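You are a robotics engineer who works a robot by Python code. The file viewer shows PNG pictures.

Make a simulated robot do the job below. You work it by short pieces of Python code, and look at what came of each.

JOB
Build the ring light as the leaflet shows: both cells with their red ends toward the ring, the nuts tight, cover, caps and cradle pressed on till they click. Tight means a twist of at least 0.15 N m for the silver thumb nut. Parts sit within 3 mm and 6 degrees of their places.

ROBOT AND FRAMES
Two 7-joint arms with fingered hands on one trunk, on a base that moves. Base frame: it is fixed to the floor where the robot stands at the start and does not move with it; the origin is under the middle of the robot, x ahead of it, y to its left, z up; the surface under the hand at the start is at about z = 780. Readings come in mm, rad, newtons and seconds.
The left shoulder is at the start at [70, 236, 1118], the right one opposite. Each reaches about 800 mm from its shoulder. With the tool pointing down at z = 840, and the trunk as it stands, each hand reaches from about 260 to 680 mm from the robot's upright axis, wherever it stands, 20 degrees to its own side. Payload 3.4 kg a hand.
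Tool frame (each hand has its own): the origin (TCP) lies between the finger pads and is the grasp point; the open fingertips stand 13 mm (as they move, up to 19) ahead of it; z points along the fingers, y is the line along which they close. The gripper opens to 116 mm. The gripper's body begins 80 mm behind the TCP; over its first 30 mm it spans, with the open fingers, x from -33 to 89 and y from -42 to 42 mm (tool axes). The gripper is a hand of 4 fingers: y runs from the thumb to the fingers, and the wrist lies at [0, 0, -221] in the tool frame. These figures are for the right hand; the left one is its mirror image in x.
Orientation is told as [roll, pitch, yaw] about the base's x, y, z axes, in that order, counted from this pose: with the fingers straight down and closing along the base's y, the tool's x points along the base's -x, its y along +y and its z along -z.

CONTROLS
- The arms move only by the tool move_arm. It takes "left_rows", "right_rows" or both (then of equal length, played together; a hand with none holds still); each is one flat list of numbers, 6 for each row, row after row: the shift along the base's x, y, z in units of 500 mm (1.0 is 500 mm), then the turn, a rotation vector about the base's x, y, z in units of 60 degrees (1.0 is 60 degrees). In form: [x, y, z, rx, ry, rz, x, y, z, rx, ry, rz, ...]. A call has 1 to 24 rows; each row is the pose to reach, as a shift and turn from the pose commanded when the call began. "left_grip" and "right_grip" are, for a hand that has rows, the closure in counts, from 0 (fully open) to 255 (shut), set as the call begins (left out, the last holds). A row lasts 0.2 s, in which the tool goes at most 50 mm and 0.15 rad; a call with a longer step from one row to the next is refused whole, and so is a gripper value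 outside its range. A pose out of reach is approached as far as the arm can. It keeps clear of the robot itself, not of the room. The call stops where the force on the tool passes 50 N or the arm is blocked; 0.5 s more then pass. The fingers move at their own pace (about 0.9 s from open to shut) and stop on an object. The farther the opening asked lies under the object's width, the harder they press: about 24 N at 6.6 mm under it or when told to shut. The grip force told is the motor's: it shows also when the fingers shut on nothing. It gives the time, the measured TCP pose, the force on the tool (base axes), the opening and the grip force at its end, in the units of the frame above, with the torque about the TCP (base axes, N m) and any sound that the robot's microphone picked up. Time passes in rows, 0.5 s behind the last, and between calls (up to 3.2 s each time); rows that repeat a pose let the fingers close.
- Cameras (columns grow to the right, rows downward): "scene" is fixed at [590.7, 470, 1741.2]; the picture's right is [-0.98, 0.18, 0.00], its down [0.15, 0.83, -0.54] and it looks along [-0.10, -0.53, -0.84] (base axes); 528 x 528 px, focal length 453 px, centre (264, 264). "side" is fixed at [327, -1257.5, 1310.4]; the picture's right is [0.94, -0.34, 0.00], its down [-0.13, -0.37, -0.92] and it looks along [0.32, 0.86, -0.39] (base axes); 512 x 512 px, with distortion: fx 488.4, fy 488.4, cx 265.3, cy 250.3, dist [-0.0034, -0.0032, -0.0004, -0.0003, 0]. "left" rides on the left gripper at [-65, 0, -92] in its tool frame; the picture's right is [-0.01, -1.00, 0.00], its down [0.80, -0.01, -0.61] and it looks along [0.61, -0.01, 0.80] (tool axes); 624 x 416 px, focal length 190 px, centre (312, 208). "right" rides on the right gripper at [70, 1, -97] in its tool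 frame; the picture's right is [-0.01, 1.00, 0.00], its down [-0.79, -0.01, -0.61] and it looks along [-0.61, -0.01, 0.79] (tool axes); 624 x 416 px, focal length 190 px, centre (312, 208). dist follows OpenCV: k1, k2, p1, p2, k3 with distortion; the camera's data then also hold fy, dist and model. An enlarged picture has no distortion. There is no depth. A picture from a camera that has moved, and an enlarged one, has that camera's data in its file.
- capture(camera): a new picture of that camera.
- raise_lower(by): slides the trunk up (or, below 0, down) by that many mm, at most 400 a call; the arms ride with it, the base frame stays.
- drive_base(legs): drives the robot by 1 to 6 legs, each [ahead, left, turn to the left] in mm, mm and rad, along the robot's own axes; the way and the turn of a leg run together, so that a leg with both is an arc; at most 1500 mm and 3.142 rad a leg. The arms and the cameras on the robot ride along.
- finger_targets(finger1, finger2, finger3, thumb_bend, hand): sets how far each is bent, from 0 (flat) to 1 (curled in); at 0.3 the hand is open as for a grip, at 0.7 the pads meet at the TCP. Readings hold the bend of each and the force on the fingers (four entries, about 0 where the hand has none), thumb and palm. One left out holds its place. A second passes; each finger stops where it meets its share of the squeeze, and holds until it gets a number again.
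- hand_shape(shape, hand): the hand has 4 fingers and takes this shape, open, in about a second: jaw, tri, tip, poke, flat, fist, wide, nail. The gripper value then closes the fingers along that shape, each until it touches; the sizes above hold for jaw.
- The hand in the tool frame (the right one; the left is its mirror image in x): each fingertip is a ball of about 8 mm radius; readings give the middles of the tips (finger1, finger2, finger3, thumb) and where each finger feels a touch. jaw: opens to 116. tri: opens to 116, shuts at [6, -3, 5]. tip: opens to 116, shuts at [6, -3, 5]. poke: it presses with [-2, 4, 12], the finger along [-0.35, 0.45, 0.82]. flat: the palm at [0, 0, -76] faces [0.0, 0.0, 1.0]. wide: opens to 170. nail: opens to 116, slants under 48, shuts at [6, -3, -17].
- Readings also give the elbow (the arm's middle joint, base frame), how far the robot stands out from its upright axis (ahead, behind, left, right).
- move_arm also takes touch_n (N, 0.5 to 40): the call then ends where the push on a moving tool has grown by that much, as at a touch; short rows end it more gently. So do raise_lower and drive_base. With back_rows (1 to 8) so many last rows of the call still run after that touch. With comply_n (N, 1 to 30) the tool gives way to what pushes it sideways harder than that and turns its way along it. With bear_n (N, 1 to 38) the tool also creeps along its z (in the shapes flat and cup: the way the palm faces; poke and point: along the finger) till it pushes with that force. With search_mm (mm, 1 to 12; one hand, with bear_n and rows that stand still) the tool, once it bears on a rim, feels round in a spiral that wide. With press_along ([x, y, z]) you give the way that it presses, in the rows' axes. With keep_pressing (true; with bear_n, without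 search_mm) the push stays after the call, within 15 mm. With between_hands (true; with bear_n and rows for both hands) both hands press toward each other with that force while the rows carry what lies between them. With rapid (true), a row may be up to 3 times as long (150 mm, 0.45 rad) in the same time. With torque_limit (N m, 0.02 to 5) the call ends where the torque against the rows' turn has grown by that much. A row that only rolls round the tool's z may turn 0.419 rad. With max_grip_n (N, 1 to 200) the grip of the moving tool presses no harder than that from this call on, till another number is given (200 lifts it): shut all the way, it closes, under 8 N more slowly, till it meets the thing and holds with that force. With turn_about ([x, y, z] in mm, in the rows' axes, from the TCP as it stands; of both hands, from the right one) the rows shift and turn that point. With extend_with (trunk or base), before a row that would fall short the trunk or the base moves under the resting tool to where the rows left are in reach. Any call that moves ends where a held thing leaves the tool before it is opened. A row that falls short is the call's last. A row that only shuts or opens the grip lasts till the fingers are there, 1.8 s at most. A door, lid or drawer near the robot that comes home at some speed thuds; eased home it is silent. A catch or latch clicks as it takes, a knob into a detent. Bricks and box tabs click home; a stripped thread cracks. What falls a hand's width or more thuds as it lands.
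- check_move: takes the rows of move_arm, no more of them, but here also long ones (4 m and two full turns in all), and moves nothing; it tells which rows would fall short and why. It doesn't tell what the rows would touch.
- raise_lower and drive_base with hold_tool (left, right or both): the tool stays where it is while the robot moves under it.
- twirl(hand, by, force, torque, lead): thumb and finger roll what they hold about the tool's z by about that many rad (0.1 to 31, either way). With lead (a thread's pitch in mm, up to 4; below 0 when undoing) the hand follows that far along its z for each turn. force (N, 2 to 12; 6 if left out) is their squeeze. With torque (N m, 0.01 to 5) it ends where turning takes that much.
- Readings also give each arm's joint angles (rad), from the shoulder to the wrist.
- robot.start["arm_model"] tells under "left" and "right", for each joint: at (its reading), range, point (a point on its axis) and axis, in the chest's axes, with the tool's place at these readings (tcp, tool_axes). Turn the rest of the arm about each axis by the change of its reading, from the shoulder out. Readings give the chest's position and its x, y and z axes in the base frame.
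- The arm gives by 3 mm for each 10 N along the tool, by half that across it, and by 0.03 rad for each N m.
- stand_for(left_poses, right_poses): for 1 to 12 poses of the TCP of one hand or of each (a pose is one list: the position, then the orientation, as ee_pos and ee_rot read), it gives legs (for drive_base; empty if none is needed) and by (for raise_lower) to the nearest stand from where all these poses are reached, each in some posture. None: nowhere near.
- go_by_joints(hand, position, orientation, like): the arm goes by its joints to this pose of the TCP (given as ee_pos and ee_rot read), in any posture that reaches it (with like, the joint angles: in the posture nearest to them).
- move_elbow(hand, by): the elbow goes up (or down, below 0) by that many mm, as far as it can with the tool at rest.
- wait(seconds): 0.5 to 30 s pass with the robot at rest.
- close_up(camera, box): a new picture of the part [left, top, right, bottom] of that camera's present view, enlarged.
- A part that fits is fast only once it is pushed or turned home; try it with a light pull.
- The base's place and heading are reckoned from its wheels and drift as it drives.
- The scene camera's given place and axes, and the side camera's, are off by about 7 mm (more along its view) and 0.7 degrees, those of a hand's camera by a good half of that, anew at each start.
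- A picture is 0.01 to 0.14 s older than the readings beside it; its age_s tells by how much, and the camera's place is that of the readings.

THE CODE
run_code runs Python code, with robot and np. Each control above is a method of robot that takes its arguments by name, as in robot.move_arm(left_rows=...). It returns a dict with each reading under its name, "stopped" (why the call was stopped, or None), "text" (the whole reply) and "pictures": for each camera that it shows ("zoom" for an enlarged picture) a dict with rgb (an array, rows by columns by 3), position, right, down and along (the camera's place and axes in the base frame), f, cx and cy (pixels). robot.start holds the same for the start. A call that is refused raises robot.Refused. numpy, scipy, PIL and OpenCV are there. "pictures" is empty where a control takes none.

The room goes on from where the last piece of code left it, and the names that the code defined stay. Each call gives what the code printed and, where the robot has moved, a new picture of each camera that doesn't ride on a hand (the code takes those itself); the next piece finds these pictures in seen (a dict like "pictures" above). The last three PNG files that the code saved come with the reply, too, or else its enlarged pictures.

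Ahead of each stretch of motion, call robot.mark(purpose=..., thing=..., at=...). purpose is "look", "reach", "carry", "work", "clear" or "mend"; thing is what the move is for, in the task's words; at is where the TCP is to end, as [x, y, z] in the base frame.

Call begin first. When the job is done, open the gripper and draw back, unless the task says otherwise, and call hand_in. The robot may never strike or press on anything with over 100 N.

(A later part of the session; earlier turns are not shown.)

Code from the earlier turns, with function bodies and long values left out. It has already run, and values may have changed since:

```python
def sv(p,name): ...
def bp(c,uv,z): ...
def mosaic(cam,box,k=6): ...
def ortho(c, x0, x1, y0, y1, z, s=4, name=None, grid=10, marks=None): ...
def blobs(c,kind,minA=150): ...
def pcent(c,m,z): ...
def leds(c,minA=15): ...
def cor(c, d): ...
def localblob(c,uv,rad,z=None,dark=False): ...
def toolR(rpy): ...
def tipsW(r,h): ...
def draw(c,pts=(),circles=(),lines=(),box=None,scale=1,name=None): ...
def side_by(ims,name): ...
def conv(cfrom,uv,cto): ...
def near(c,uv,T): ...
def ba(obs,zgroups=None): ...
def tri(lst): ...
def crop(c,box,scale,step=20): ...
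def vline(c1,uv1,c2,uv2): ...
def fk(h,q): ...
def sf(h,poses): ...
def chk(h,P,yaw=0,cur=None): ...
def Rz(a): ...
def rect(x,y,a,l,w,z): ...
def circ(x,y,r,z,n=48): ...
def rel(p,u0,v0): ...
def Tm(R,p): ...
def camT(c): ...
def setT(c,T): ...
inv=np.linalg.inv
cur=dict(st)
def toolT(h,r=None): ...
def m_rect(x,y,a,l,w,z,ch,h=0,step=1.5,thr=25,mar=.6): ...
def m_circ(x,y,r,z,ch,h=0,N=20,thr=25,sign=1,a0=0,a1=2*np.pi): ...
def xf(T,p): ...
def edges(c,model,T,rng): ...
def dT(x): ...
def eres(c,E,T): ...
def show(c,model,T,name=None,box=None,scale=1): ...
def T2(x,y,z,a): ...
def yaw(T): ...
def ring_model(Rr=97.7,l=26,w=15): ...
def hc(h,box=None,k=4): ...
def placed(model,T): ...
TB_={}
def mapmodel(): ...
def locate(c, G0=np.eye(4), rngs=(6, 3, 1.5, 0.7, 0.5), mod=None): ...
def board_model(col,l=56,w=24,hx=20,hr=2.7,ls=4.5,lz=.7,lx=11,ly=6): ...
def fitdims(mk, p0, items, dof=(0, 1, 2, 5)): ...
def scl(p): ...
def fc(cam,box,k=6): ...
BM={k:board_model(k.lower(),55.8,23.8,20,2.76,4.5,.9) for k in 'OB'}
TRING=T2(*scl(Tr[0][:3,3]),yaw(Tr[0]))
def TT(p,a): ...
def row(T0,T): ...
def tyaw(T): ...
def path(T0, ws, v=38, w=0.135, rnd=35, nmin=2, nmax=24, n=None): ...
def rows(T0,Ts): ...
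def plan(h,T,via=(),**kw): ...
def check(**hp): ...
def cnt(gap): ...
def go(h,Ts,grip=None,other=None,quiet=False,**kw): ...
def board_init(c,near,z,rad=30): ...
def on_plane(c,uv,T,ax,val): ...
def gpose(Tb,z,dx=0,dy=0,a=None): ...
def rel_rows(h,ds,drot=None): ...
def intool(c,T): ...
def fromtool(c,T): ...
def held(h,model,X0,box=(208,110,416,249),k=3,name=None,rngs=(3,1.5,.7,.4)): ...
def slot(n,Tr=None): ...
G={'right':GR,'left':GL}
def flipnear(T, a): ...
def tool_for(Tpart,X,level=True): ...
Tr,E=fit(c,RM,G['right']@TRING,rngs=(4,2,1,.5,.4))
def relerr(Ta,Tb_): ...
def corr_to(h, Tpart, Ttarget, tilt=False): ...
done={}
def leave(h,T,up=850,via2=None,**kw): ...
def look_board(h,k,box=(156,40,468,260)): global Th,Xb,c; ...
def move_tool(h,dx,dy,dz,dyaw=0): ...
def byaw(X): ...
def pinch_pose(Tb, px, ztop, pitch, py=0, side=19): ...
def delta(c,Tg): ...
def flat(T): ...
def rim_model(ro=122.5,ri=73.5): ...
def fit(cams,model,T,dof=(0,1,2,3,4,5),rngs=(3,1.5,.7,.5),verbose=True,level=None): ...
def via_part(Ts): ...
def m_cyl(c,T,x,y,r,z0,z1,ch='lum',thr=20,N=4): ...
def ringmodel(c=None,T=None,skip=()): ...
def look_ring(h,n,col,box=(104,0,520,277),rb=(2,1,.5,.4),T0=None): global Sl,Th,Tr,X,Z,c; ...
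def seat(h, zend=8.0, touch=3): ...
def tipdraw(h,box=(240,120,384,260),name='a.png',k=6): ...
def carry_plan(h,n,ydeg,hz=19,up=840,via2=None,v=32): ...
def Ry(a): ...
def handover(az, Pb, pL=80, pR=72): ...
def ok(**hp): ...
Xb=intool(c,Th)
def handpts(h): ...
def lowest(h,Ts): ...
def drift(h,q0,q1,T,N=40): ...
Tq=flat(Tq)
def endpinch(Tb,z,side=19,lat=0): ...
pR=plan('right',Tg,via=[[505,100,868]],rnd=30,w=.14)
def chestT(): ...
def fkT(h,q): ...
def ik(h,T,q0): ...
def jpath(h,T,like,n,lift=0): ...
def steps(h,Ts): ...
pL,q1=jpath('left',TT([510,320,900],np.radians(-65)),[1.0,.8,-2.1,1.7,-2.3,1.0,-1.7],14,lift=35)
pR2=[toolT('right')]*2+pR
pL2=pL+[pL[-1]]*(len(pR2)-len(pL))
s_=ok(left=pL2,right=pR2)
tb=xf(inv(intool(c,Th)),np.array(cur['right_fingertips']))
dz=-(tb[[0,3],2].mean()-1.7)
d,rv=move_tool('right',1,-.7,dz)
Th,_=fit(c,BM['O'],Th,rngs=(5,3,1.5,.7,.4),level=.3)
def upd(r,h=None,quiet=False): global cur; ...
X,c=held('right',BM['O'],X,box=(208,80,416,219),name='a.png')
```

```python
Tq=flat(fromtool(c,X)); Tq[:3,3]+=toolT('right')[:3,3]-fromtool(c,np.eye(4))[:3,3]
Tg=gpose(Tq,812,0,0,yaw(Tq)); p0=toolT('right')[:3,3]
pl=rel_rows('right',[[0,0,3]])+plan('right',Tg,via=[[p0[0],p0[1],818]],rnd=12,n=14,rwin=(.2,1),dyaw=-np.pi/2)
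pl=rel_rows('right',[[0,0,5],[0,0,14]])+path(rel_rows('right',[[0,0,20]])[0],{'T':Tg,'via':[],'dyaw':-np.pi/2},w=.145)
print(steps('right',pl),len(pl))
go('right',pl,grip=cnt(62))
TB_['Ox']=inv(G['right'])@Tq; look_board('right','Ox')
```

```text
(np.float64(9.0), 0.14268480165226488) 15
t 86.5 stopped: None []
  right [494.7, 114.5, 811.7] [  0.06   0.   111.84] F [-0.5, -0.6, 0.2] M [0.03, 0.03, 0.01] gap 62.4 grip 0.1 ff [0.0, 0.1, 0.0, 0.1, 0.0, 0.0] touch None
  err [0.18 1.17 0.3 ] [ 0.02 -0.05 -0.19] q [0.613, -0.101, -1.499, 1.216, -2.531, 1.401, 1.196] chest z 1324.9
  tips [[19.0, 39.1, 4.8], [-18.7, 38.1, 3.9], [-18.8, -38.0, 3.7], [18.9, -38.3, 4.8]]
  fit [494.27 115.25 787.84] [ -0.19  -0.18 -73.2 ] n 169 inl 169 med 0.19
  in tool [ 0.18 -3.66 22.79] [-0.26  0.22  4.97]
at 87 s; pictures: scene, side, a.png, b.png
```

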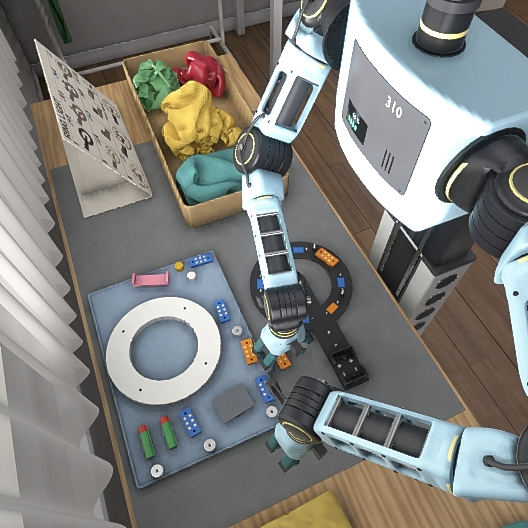

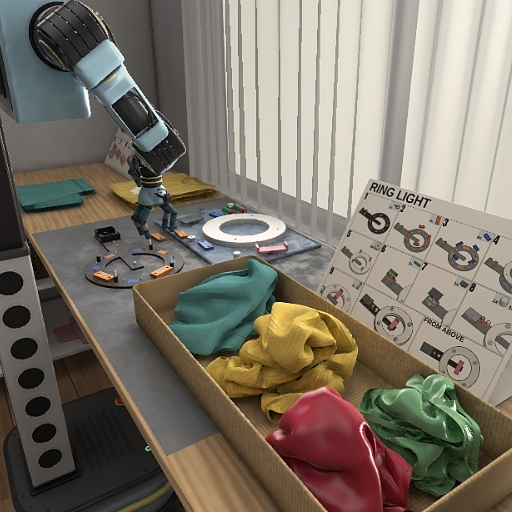

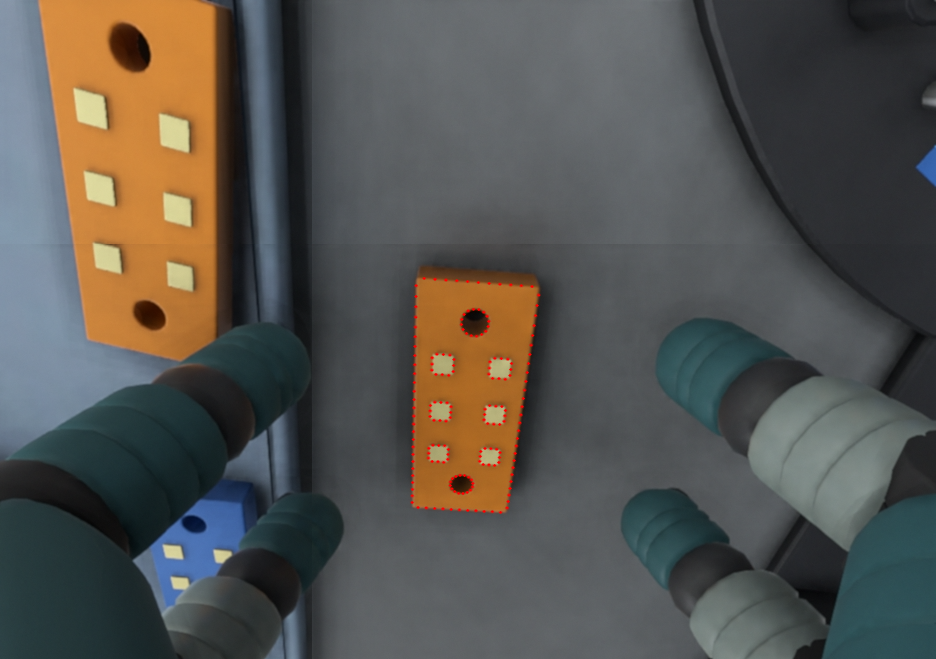

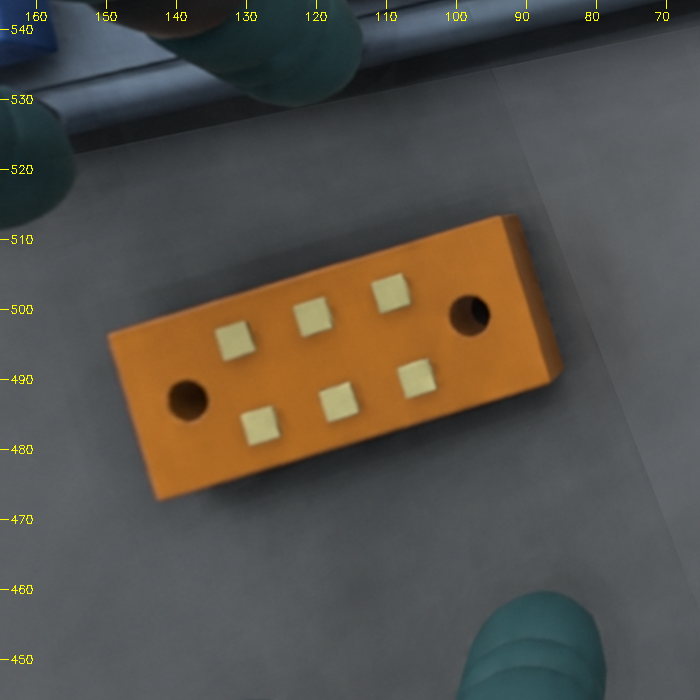

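```python
ZC={'right':6.1,'left':5.0}   # board top in the tool frame when the nails stand on the floor
def descend_grip(h,dx=0,dy=0,press=1.3,gap=None,force=5,model='O'):
    global X,c
    mid={'right':-.5,'left':.1}[h]
    d,rv=move_tool(h,Xb[0,3]+dx,Xb[1,3]-mid+dy,-(Xb[2,3]-ZC[h]+press),byaw(Xb))
    pl=rel_rows(h,[d*[.8,.8,.1],d*[1,1,.35],d*[1,1,.65],d*[1,1,.88],d],[rv*.8,rv,rv,rv,rv])
    go(h,pl,grip=None if gap is None else cnt(gap))
    go(h,rel_rows(h,[[0,0,0]]),grip=255,max_grip_n=force)
    X0=Tm(np.diag([1.,-1,-1]),[-dx,0,ZC[h]]); X,c=held(h,BM[model],X0,name='a.png'); print(xf(inv(X),np.array(cur[h+'_fingertips'])))
descend_grip('right',gap=30)
```

```text
t 88.1 stopped: None []
  right [498.7, 115.8, 793.0] [  0.06   0.17 106.68] F [0.3, 0.4, 3.4] M [-0.05, -0.03, 0.0] gap 30.0 grip 0.1 ff [1.1, 0.0, 0.0, 0.0, 2.5, 0.0] touch [[17.2, 24.4, 14.1], None, None, [17.2, -24.6, 13.9]]
  err [-1.   -0.29  0.71] [0.16 0.05 0.19] q [0.635, -0.131, -1.548, 1.119, -2.489, 1.328, 1.278] chest z 1326.6
  tips [[18.7, 22.1, 4.9], [-19.1, 23.2, 4.0], [-19.5, -23.5, 3.7], [18.7, -22.3, 3.8]]
t 89.0 stopped: None []
  right [499.1, 115.9, 793.5] [  0.06   0.06 106.68] F [0.4, 0.5, 5.2] M [0.08, -0.02, 0.0] gap 20.1 grip 4.8 ff [1.5, 0.8, 3.8, 0.1, 1.3, 0.0] touch [[17.8, 15.8, 7.5], [-19.4, 15.0, 7.2], [-19.2, -18.0, 12.1], [17.8, -13.2, 8.0]]
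  err [-0.4 -0.1 -0.5] [-0.11 -0.03 -0.  ] q [0.635, -0.131, -1.548, 1.122, -2.489, 1.328, 1.278] chest z 1326.6
  tips [[18.9, 19.0, 4.8], [-19.0, 19.4, 4.8], [-19.5, -19.3, 5.4], [18.5, -19.5, 5.3]]
  fit [496.21 115.25 786.83] [ -0.01   0.05 -72.86] n 168 inl 157 med 0.26
  in tool [-0.03 -0.58  7.01] [-0.15 -0.16 -0.39]
[[ 18.79 -19.72   2.21]
 [-19.11 -19.86   2.1 ]
 [-19.35  18.84   1.6 ]
 [ 18.65  18.79   1.81]]
at 89 s; pictures: scene, side, a.png
```

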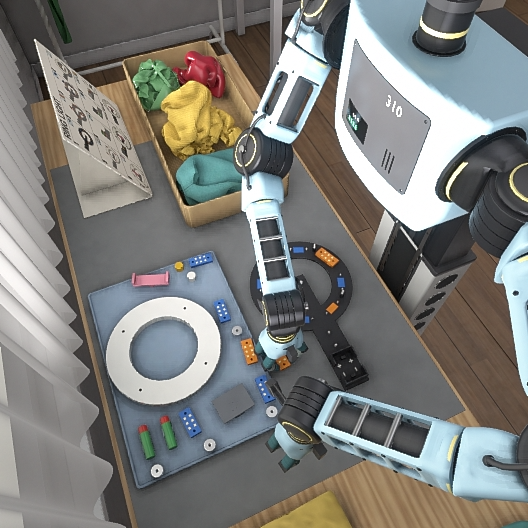

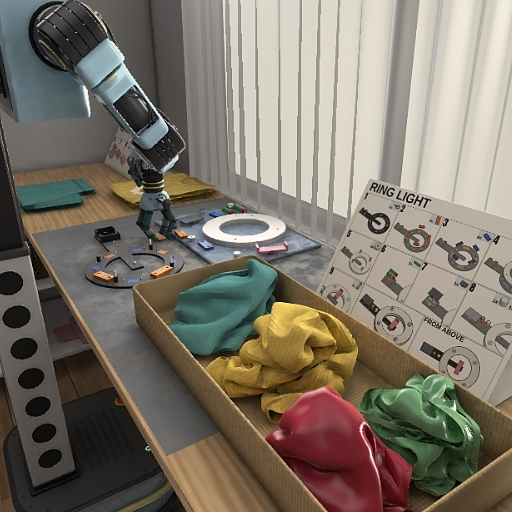

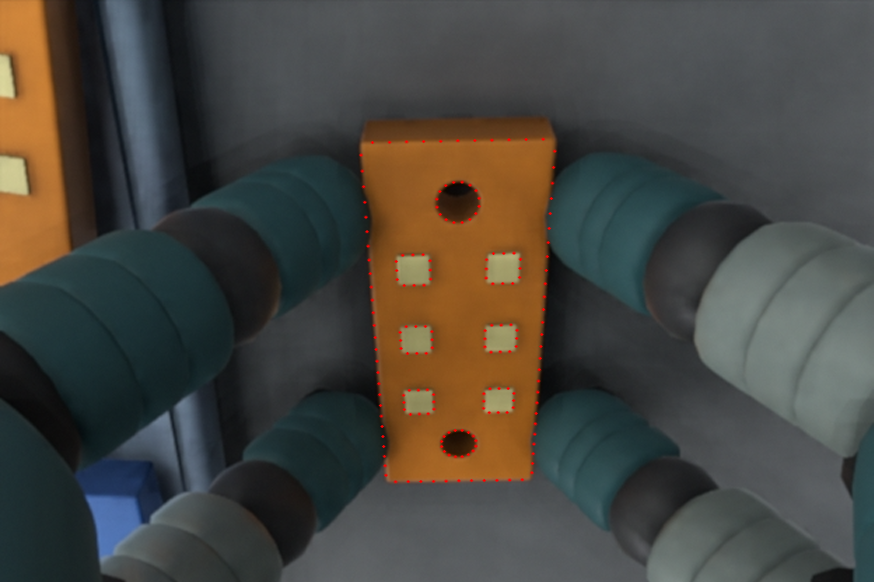

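```python
robot.mark(purpose='carry',thing='orange LED board',at=[489,-1,800])
p0=toolT('right')[:3,3]; Tg=TT([507,62,p0[2]+14],np.radians(115))
go('right',rel_rows('right',[[0,0,0],[0,0,3]])+plan('right',Tg,via=[[p0[0],p0[1],p0[2]+12]],rnd=10,v=16))
X,c=held('right',BM['O'],X,name='a.png'); print(xf(inv(X),np.array(cur['right_fingertips'])))
```

```text
t 91.1 stopped: None []
  right [506.5, 62.0, 807.1] [ -0.11  -0.06 114.94] F [-0.3, -0.8, 0.6] M [-0.03, -0.01, 0.03] gap 20.1 grip 5.1 ff [4.8, 3.7, 3.6, 0.0, 5.0, 0.0] touch [[19.2, 11.5, 5.0], [-18.9, 12.2, 4.9], [-19.5, -12.2, 4.6], [18.6, -11.7, 4.5]]
  err [0.5 0.  0.4] [-0.1   0.08  0.06] q [0.667, 0.101, -1.573, 1.426, -2.464, 1.375, 1.194] chest z 1326.6
  tips [[18.5, 18.8, 4.9], [-19.6, 17.0, 4.1], [-19.5, -18.1, 4.0], [19.5, -17.5, 4.7]]
  fit [503.88  61.16 801.35] [  0.61   0.52 -64.78] n 152 inl 149 med 0.16
  in tool [-0.06 -0.68  6.65] [ 0.32 -0.5  -0.22]
[[ 18.46 -19.54   2.02]
 [-19.63 -17.59   2.48]
 [-19.4   17.51   2.38]
 [ 19.6   16.76   2.03]]
at 91 s; pictures: scene, side, a.png
```

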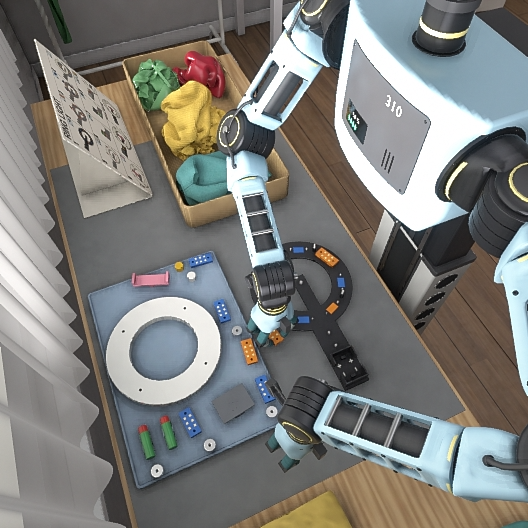

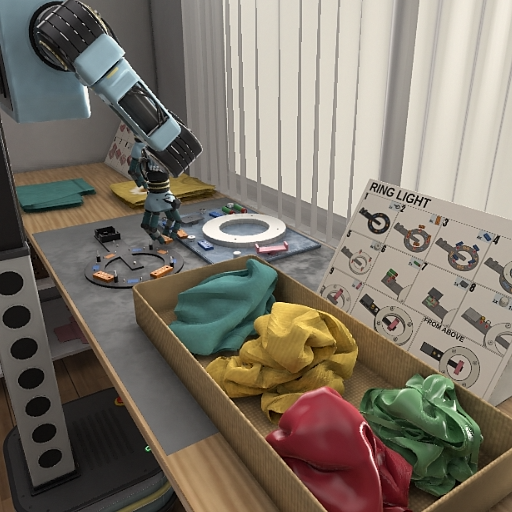

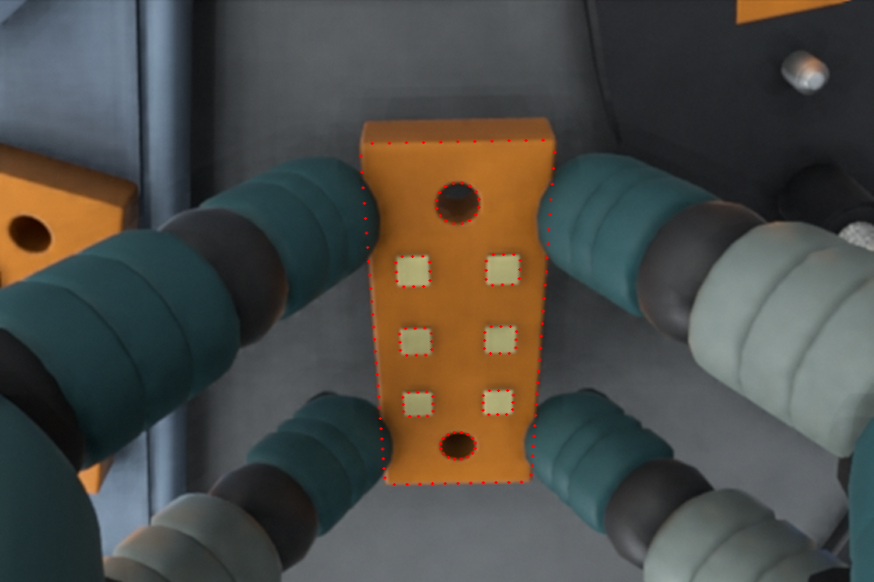

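```python
Tr0,_=fit(hc('right',[156,0,624,200],3),ringmodel(),G['right']@TRING,rngs=(4,2,1,.5),level=.25)
s=flipnear(G['right']@slot('po1'),np.radians(125)); Tg=tool_for(s@T2(0,0,18.5,0),X); print(Tg[:3,3])
z=Tg[2,3]; pl=plan('right',Tg,via=[[513,36,z+2],[506,10,z+2]],rnd=14,v=16,rwin=(0,.6))
go('right',pl); look_ring('right','po1','O')
```

```text
fit [407.6  -60.15 784.75] [  0.04   0.04 102.94] n 51 inl 51 med 0.04
[488.52  -2.15 809.77]
t 93.0 stopped: None []
  right [488.7, -3.2, 809.6] [ -0.34   0.17 125.31] F [-0.5, 0.5, -0.6] M [-0.01, -0.03, 0.01] gap 20.1 grip 4.5 ff [4.8, 3.7, 3.6, 0.1, 5.0, 0.1] touch [[18.9, 11.9, 5.3], [-18.8, 11.4, 4.5], [-19.1, -11.8, 4.5], [18.6, -11.5, 5.4]]
  err [-0.18  1.05  0.17] [-0.06  0.38 -0.24] q [0.668, 0.333, -1.646, 1.703, -2.492, 1.367, 1.101] chest z 1327.1
  tips [[18.5, 18.8, 4.9], [-19.6, 17.0, 4.1], [-19.5, -18.1, 4.0], [19.5, -17.5, 4.7]]
  fit [407.42 -59.94 783.67] [  0.1   -0.13 102.72] n 124 inl 109 med 0.21
  in tool [ 0.12 -0.71  6.36]
  rel [-0.26 -1.21 18.56] [0.71 0.18 0.27]
at 93 s; pictures: scene, side, a.png
```

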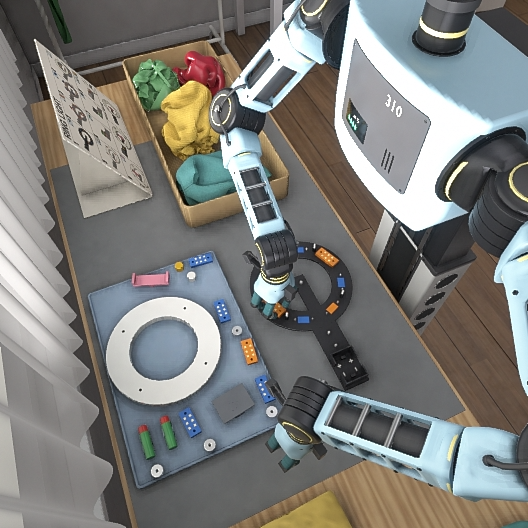

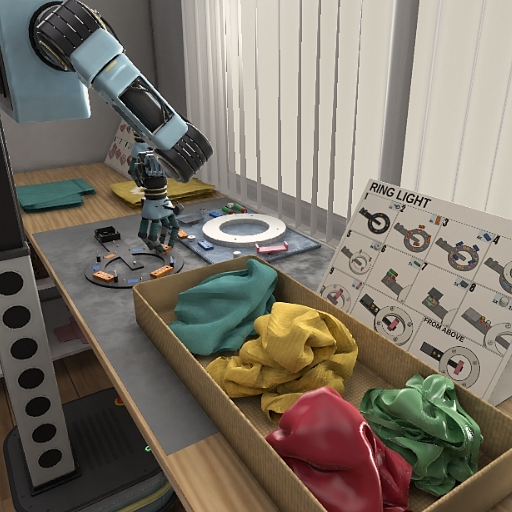

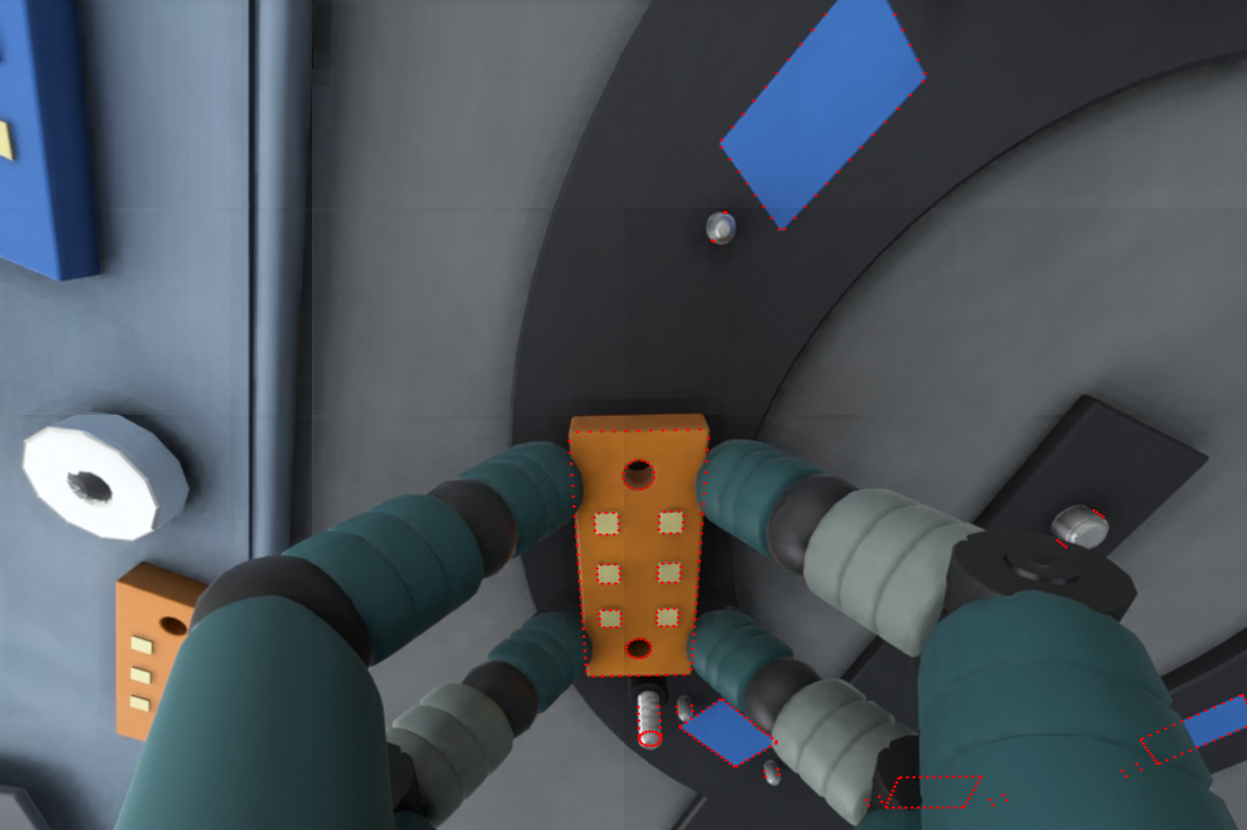

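```python
seat('right',8.5); look_ring('right','po1','O',T0=Tr)
```

```text
t 94.9 stopped: stopped in row 6 (right hand): the force on the tool changed by as much as was asked; the commanded pose now lies on the row's line, as far along as the tool got []
  right [490.4, -1.9, 800.4] [ -0.17   0.29 124.79] F [-1.2, -0.3, 1.1] M [-0.01, 0.03, -0.02] gap 20.2 grip 5.0 ff [6.2, 3.7, 3.5, 0.0, 5.4, 0.0] touch [[18.4, 14.0, 7.2], [-19.0, 11.3, 5.7], [-18.9, -11.6, 4.6], [18.1, -12.5, 4.5]]
  err [-0.61 -0.87 -2.36] [ 0.19 -0.08  0.25] q [0.658, 0.318, -1.648, 1.662, -2.496, 1.346, 1.096] chest z 1327.0
  tips [[18.5, 18.8, 4.9], [-19.6, 17.0, 4.1], [-19.5, -18.1, 4.0], [19.5, -17.5, 4.7]]
  fit [407.04 -59.72 784.58] [  0.02  -0.19 102.67] n 115 inl 99 med 0.22
  in tool [ 0.22 -0.68  6.21]
  rel [-0.17  0.41  9.28] [ 0.3  -0.09 -0.29]
at 95 s; pictures: scene, side, a.png
```

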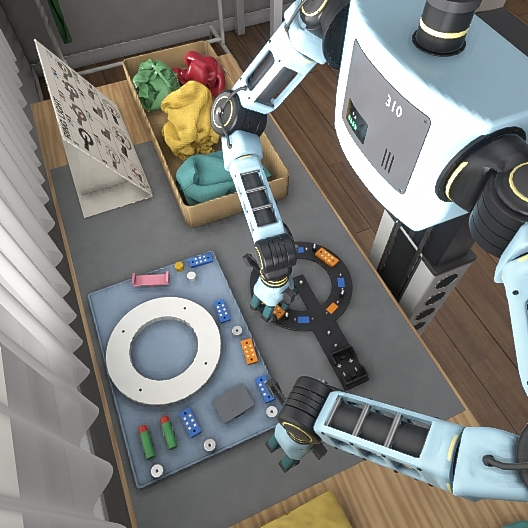

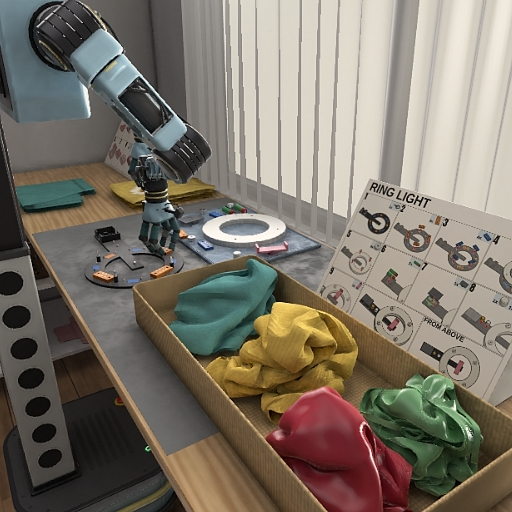

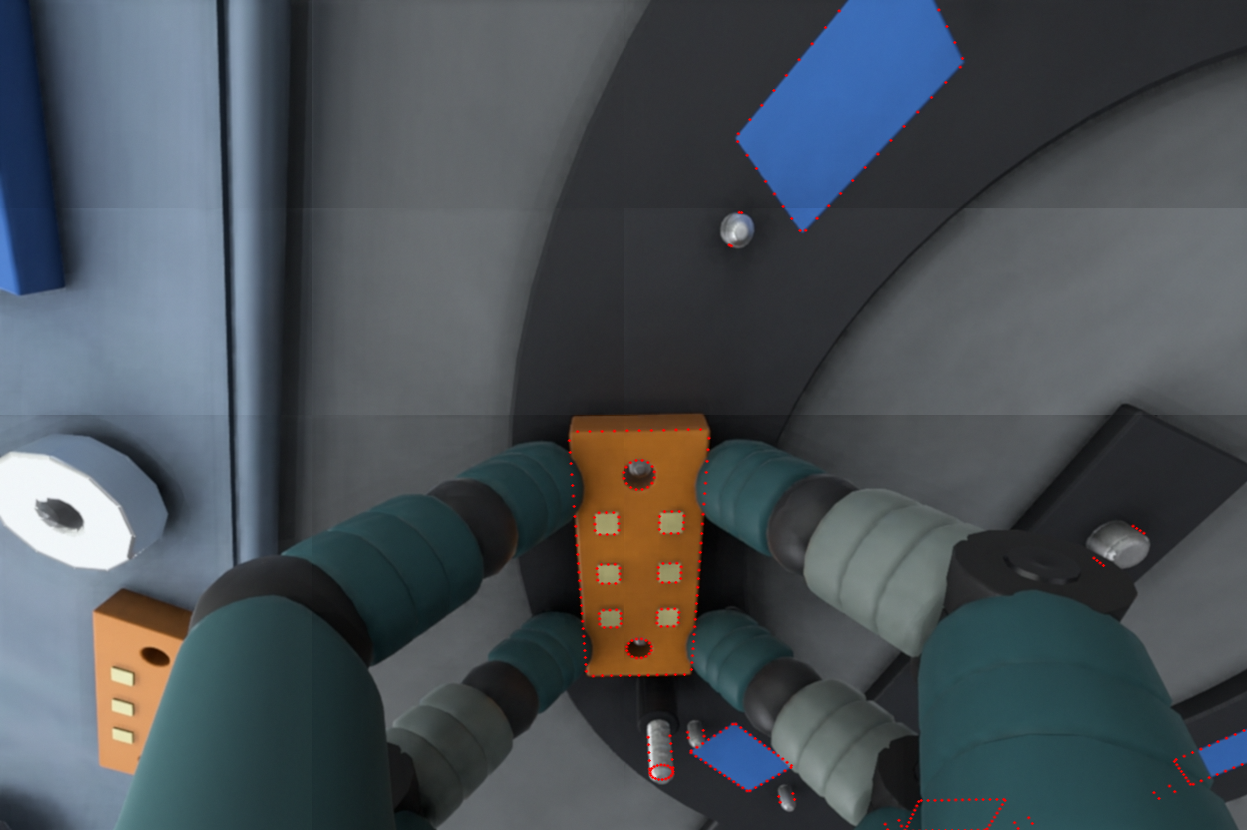

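```python
done['po1']=slot('po1',np.eye(4))@T2(0,0,8.5,0)
def setG(h,Tr): 
    g=T2(0,0,0,yaw(Tr)-yaw(TRING)); g[:3,3]=Tr[:3,3]-g[:3,:3]@TRING[:3,3]; G[h]=g
b=G['right']@TB_['O3']; Tg=gpose(b,816,0,0,np.radians(102.3)); pl=leave('right',Tg,up=822,v=30)
s=G['right']@slot('po7')
for yd in(35.4,215.4):
    Te=TT([s[0,3],s[1,3],810],np.radians(yd)); print(yd,ok(right=pl+path(Tg,{'T':Te,'via':[],'dyaw':np.radians(yd-102.3)},n=8)))
robot.mark(purpose='reach',thing='orange LED board',at=[562,95,801])
go('right',pl,grip=cnt(37)); look_board('right','O3')
```

```text
35.4 ok
215.4 ok
t 97.1 stopped: None []
  right [561.4, 96.3, 816.2] [  0.17  -0.06 102.44] F [-0.9, -0.1, -0.1] M [0.02, -0.02, 0.0] gap 36.9 grip 0.1 ff [0.0, 0.0, 0.0, 0.0, 0.0, 0.0] touch None
  err [ 1.4  -1.52 -0.2 ] [-0.02 -0.18 -0.14] q [0.721, -0.037, -1.464, 1.159, -2.41, 1.354, 1.234] chest z 1327.1
  tips [[19.9, 27.0, 4.7], [-19.5, 25.6, 4.5], [-18.9, -25.9, 3.5], [19.1, -27.0, 5.2]]
  fit [561.97  93.78 796.03] [ -0.19  -0.33 -83.82] n 169 inl 169 med 0.18
  in tool [ 1.93 -2.17 20.8 ] [-0.22  0.46  6.25]
at 97 s; pictures: scene, side, a.png, b.png
```

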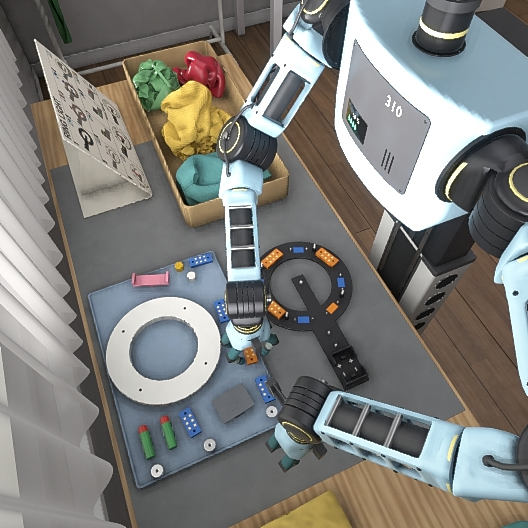

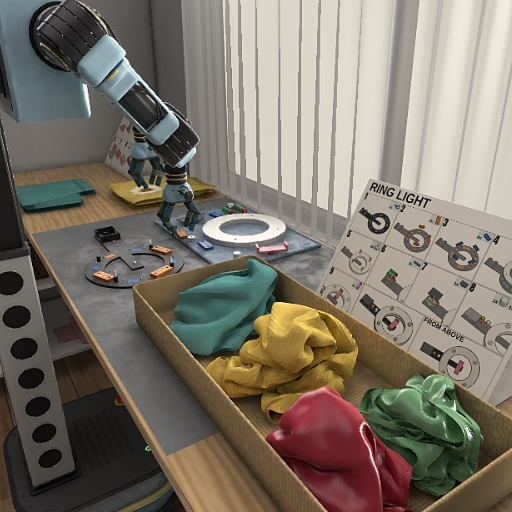

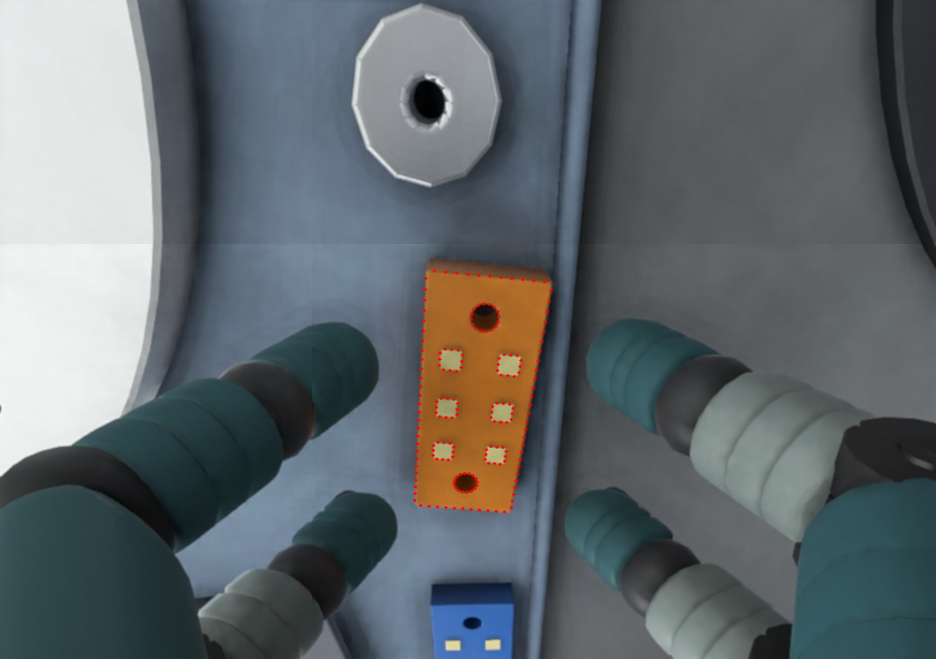

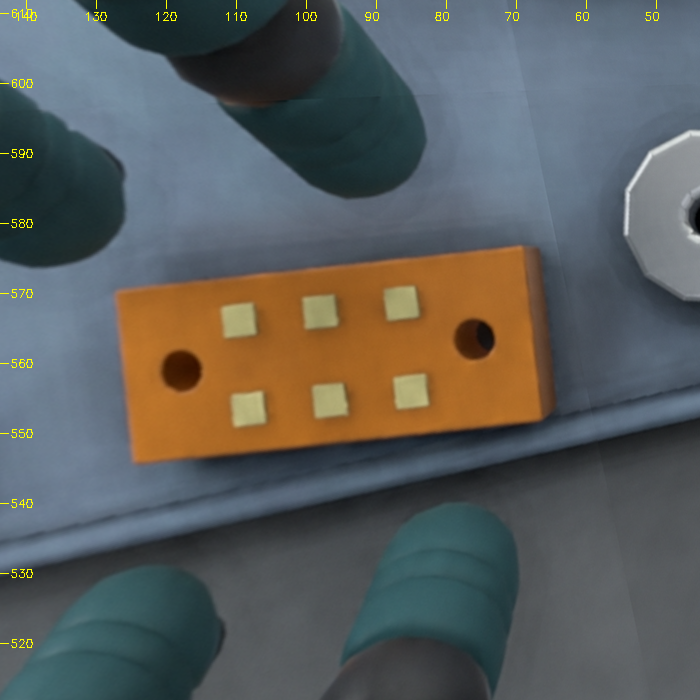

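```python
def descend_grip(h,dx=0,dy=0,press=1.3,gap=None,force=5,model='O',dyaw=None,absy=None):
    global X,c
    mid={'right':-.5,'left':.1}[h]
    d,rv=move_tool(h,Xb[0,3]+dx,(Xb[1,3]-mid+dy) if absy is None else absy,-(Xb[2,3]-ZC[h]+press),byaw(Xb) if dyaw is None else dyaw)
    pl=rel_rows(h,[d*[1,1,.3],d*[1,1,.65],d*[1,1,.88],d],rv)
    go(h,pl,grip=None if gap is None else cnt(gap))
    go(h,rel_rows(h,[[0,0,0]]*3),grip=255,max_grip_n=force)
    X0=Tm(np.diag([1.,-1,-1]),[-dx,0,ZC[h]]); X,c=held(h,BM[model],X0,name='a.png',rngs=(4,3,1.5,.7,.4)); print(xf(inv(X),np.array(cur[h+'_fingertips'])))
descend_grip('right',absy=.7,dyaw=0)
```

```text
t 98.3 stopped: None []
  right [562.8, 93.8, 801.9] [ -0.23  -0.11 102.56] F [0.1, 1.0, 5.7] M [-0.05, -0.18, -0.03] gap 36.9 grip 0.0 ff [0.0, 0.0, 0.0, 0.0, 5.5, 0.0] touch [None, None, None, [18.6, -29.9, 13.2]]
  err [-1.67  0.46 -1.7 ] [-0.14  0.38 -0.11] q [0.705, -0.049, -1.477, 1.108, -2.421, 1.309, 1.218] chest z 1327.2
  tips [[19.9, 27.0, 4.7], [-19.5, 25.6, 4.5], [-18.9, -25.9, 3.5], [19.6, -25.9, 5.4]]
t 99.7 stopped: None []
  right [563.9, 93.6, 802.4] [ -0.46  -0.06 102.79] F [4.4, 0.2, 9.5] M [-0.12, -0.17, 0.09] gap 18.4 grip 5.2 ff [0.2, 0.2, 0.0, 0.1, 10.3, 0.0] touch [[18.7, 21.1, 10.6], None, None, [17.7, -15.0, 12.9]]
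  err [-1.1  0.2 -0.5] [ 0.01  0.24 -0.23] q [0.709, -0.049, -1.477, 1.11, -2.423, 1.312, 1.22] chest z 1327.1
  tips [[19.0, 23.6, 5.1], [-19.5, 24.6, 4.4], [-18.8, -16.3, 5.0], [19.2, -15.4, 5.2]]
  fit [557.25  93.89 795.52] [  0.62  -0.13 -77.33] n 167 inl 166 med 0.2
  in tool [-0.6   3.09  7.02] [ 0.11  0.13 -0.1 ]
[[ 19.57 -20.54   1.91]
 [-18.93 -21.47   2.7 ]
 [-18.16  19.43   2.02]
 [ 19.84  18.46   1.74]]
at 100 s; pictures: scene, side, a.png
```

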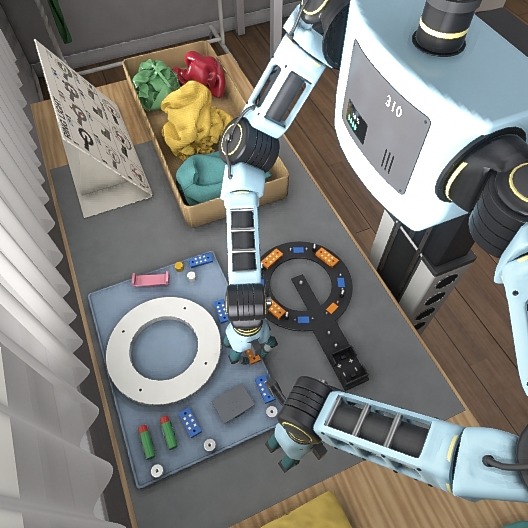

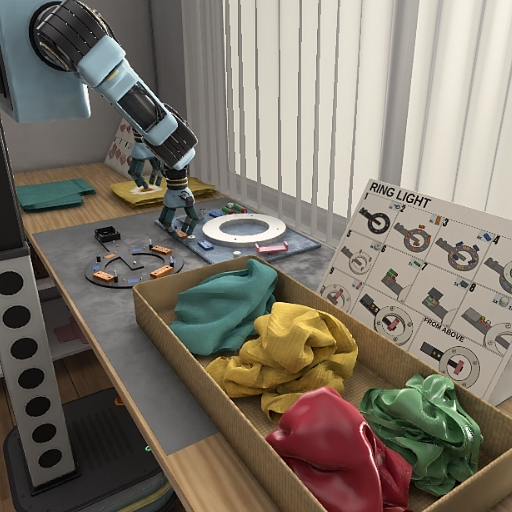

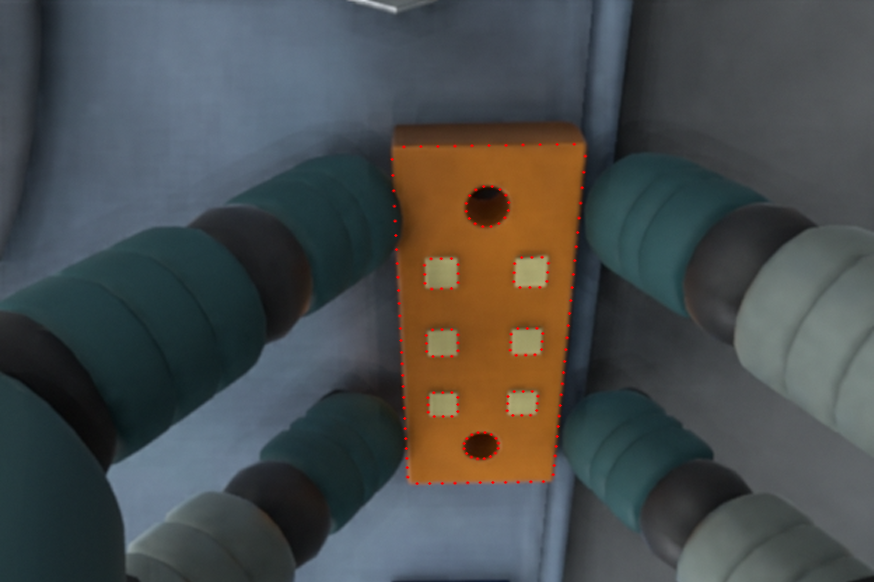

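```python
d,_=move_tool('right',0,0,2.2)
go('right',rel_rows('right',[d,d,d,d]),grip=255,max_grip_n=5)
X,c=held('right',BM['O'],X,name='a.png'); print(xf(inv(X),np.array(cur['right_fingertips'])))
```

```text
t 100.7 stopped: None []
  right [563.3, 93.8, 802.9] [ -0.11  -0.23 102.67] F [2.8, 0.4, 1.0] M [0.02, -0.01, 0.01] gap 19.4 grip 4.9 ff [3.5, 3.3, 4.5, 0.0, 5.0, 0.0] touch [[18.8, 15.9, 5.7], [-18.2, 17.4, 7.9], [-19.0, -7.8, 4.5], [19.2, -7.7, 5.0]]
  err [ 0.6 -0.2  1.7] [-0.09 -0.37  0.11] q [0.707, -0.045, -1.475, 1.115, -2.419, 1.314, 1.22] chest z 1326.0
  tips [[19.2, 21.9, 3.6], [-18.7, 21.3, 4.3], [-19.0, -13.7, 3.3], [19.1, -13.9, 4.4]]
  fit [558.07  93.55 797.14] [  2.89  -0.49 -77.24] n 155 inl 149 med 0.26
  in tool [-0.46  2.72  6.35] [ 2.67  0.67 -0.21]
[[ 19.63 -19.11   3.41]
 [-18.27 -18.4    3.12]
 [-18.44  16.61   2.49]
 [ 19.64  16.61   0.94]]
at 101 s; pictures: scene, side, a.png
```

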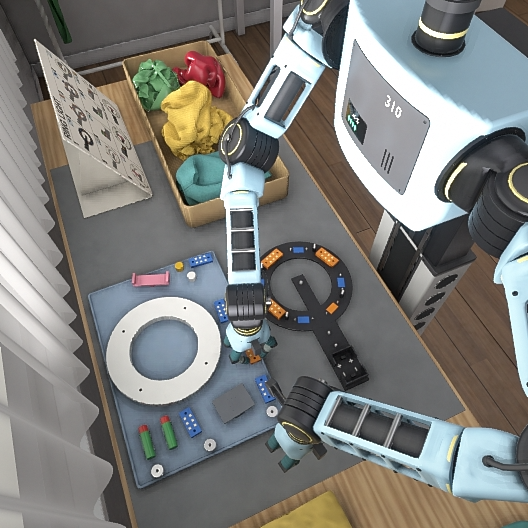

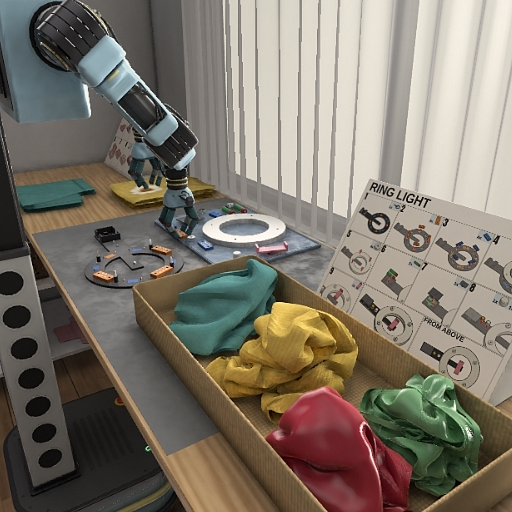

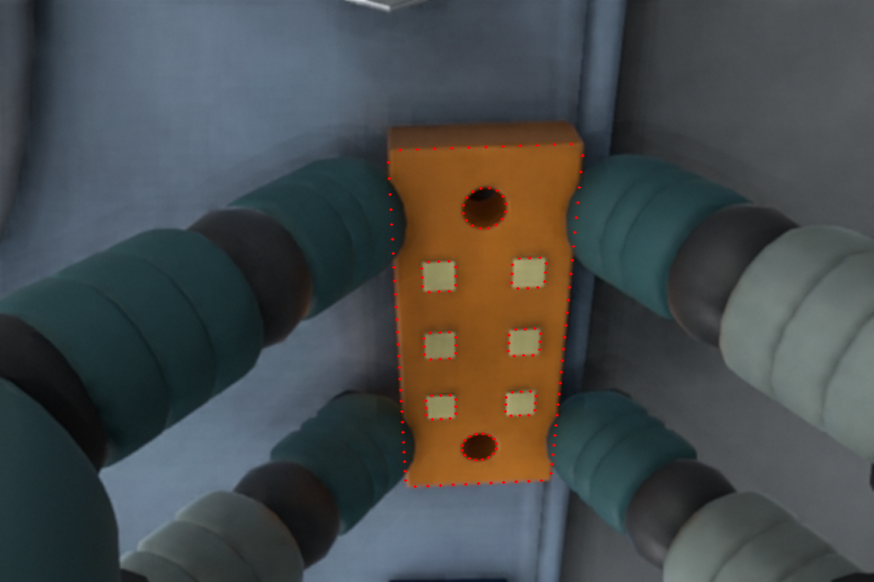

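```python
robot.mark(purpose='carry',thing='orange LED board',at=[353,21,800])
p0=toolT('right')[:3,3]; Tg=TT([480,90,809],np.radians(82))
go('right',rel_rows('right',[[0,0,3]])+plan('right',Tg,via=[[p0[0],p0[1],p0[2]+11]],rnd=9,v=17,rwin=(.25,1)))
X,c=held('right',BM['O'],X,name='a.png'); print(xf(inv(X),np.array(cur['right_fingertips'])))
```

```text
t 103.1 stopped: None []
  right [480.7, 90.0, 811.5] [ 0.06 -0.17 82.74] F [10.2, 1.2, 12.0] M [-0.02, -0.05, 0.44] gap 10.5 grip 5.3 ff [0.1, 12.5, 0.5, 0.0, 16.1, 0.0] touch [None, [-16.8, 16.4, 12.8], [-14.7, -0.2, 9.0], [19.2, -15.6, 6.7]]
  err [-0.7  0.  -2.5] [-0.18 -0.03 -0.74] q [0.581, 0.0, -1.517, 1.374, -2.555, 1.433, 1.754] chest z 1326.2
  tips [[19.2, 10.8, 2.4], [-19.7, 16.2, 1.8], [-19.5, -3.0, 2.7], [17.2, -15.5, 6.7]]
  fit [475.74  80.89 819.35] [-39.68  -1.29 -94.74] n 20 inl 12 med 0.66
  in tool [10.22  0.39 -7.4 ] [-39.61   2.31  -2.01]
[[  8.25  -1.93 -14.61]
 [-30.83  -5.73 -15.68]
 [-29.78   9.62  -4.16]
 [  7.34  21.1   -1.07]]
at 103 s; pictures: scene, side, a.png
```

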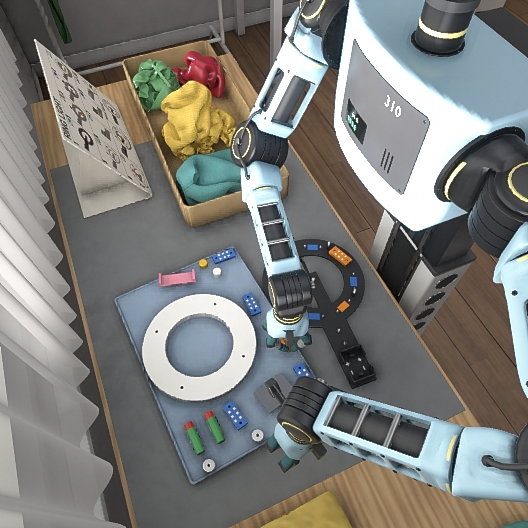

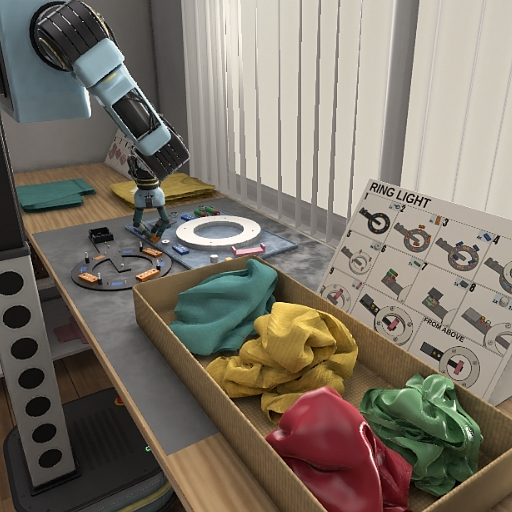

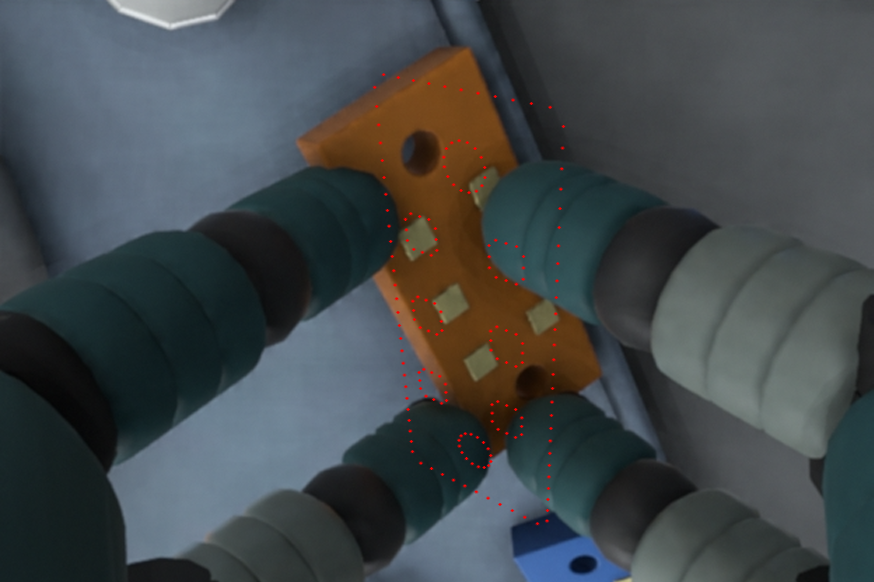

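```python
S3=fc('scene',[100,225,400,500],5); sv(S3,'a.png'); D3=fc('side',[60,190,320,305],6); sv(D3,'b.png')
c=hc('right',[104,0,520,277],3); sv(c,'c.png')
```

```text
at 103 s; pictures: a.png, b.png, c.png
```

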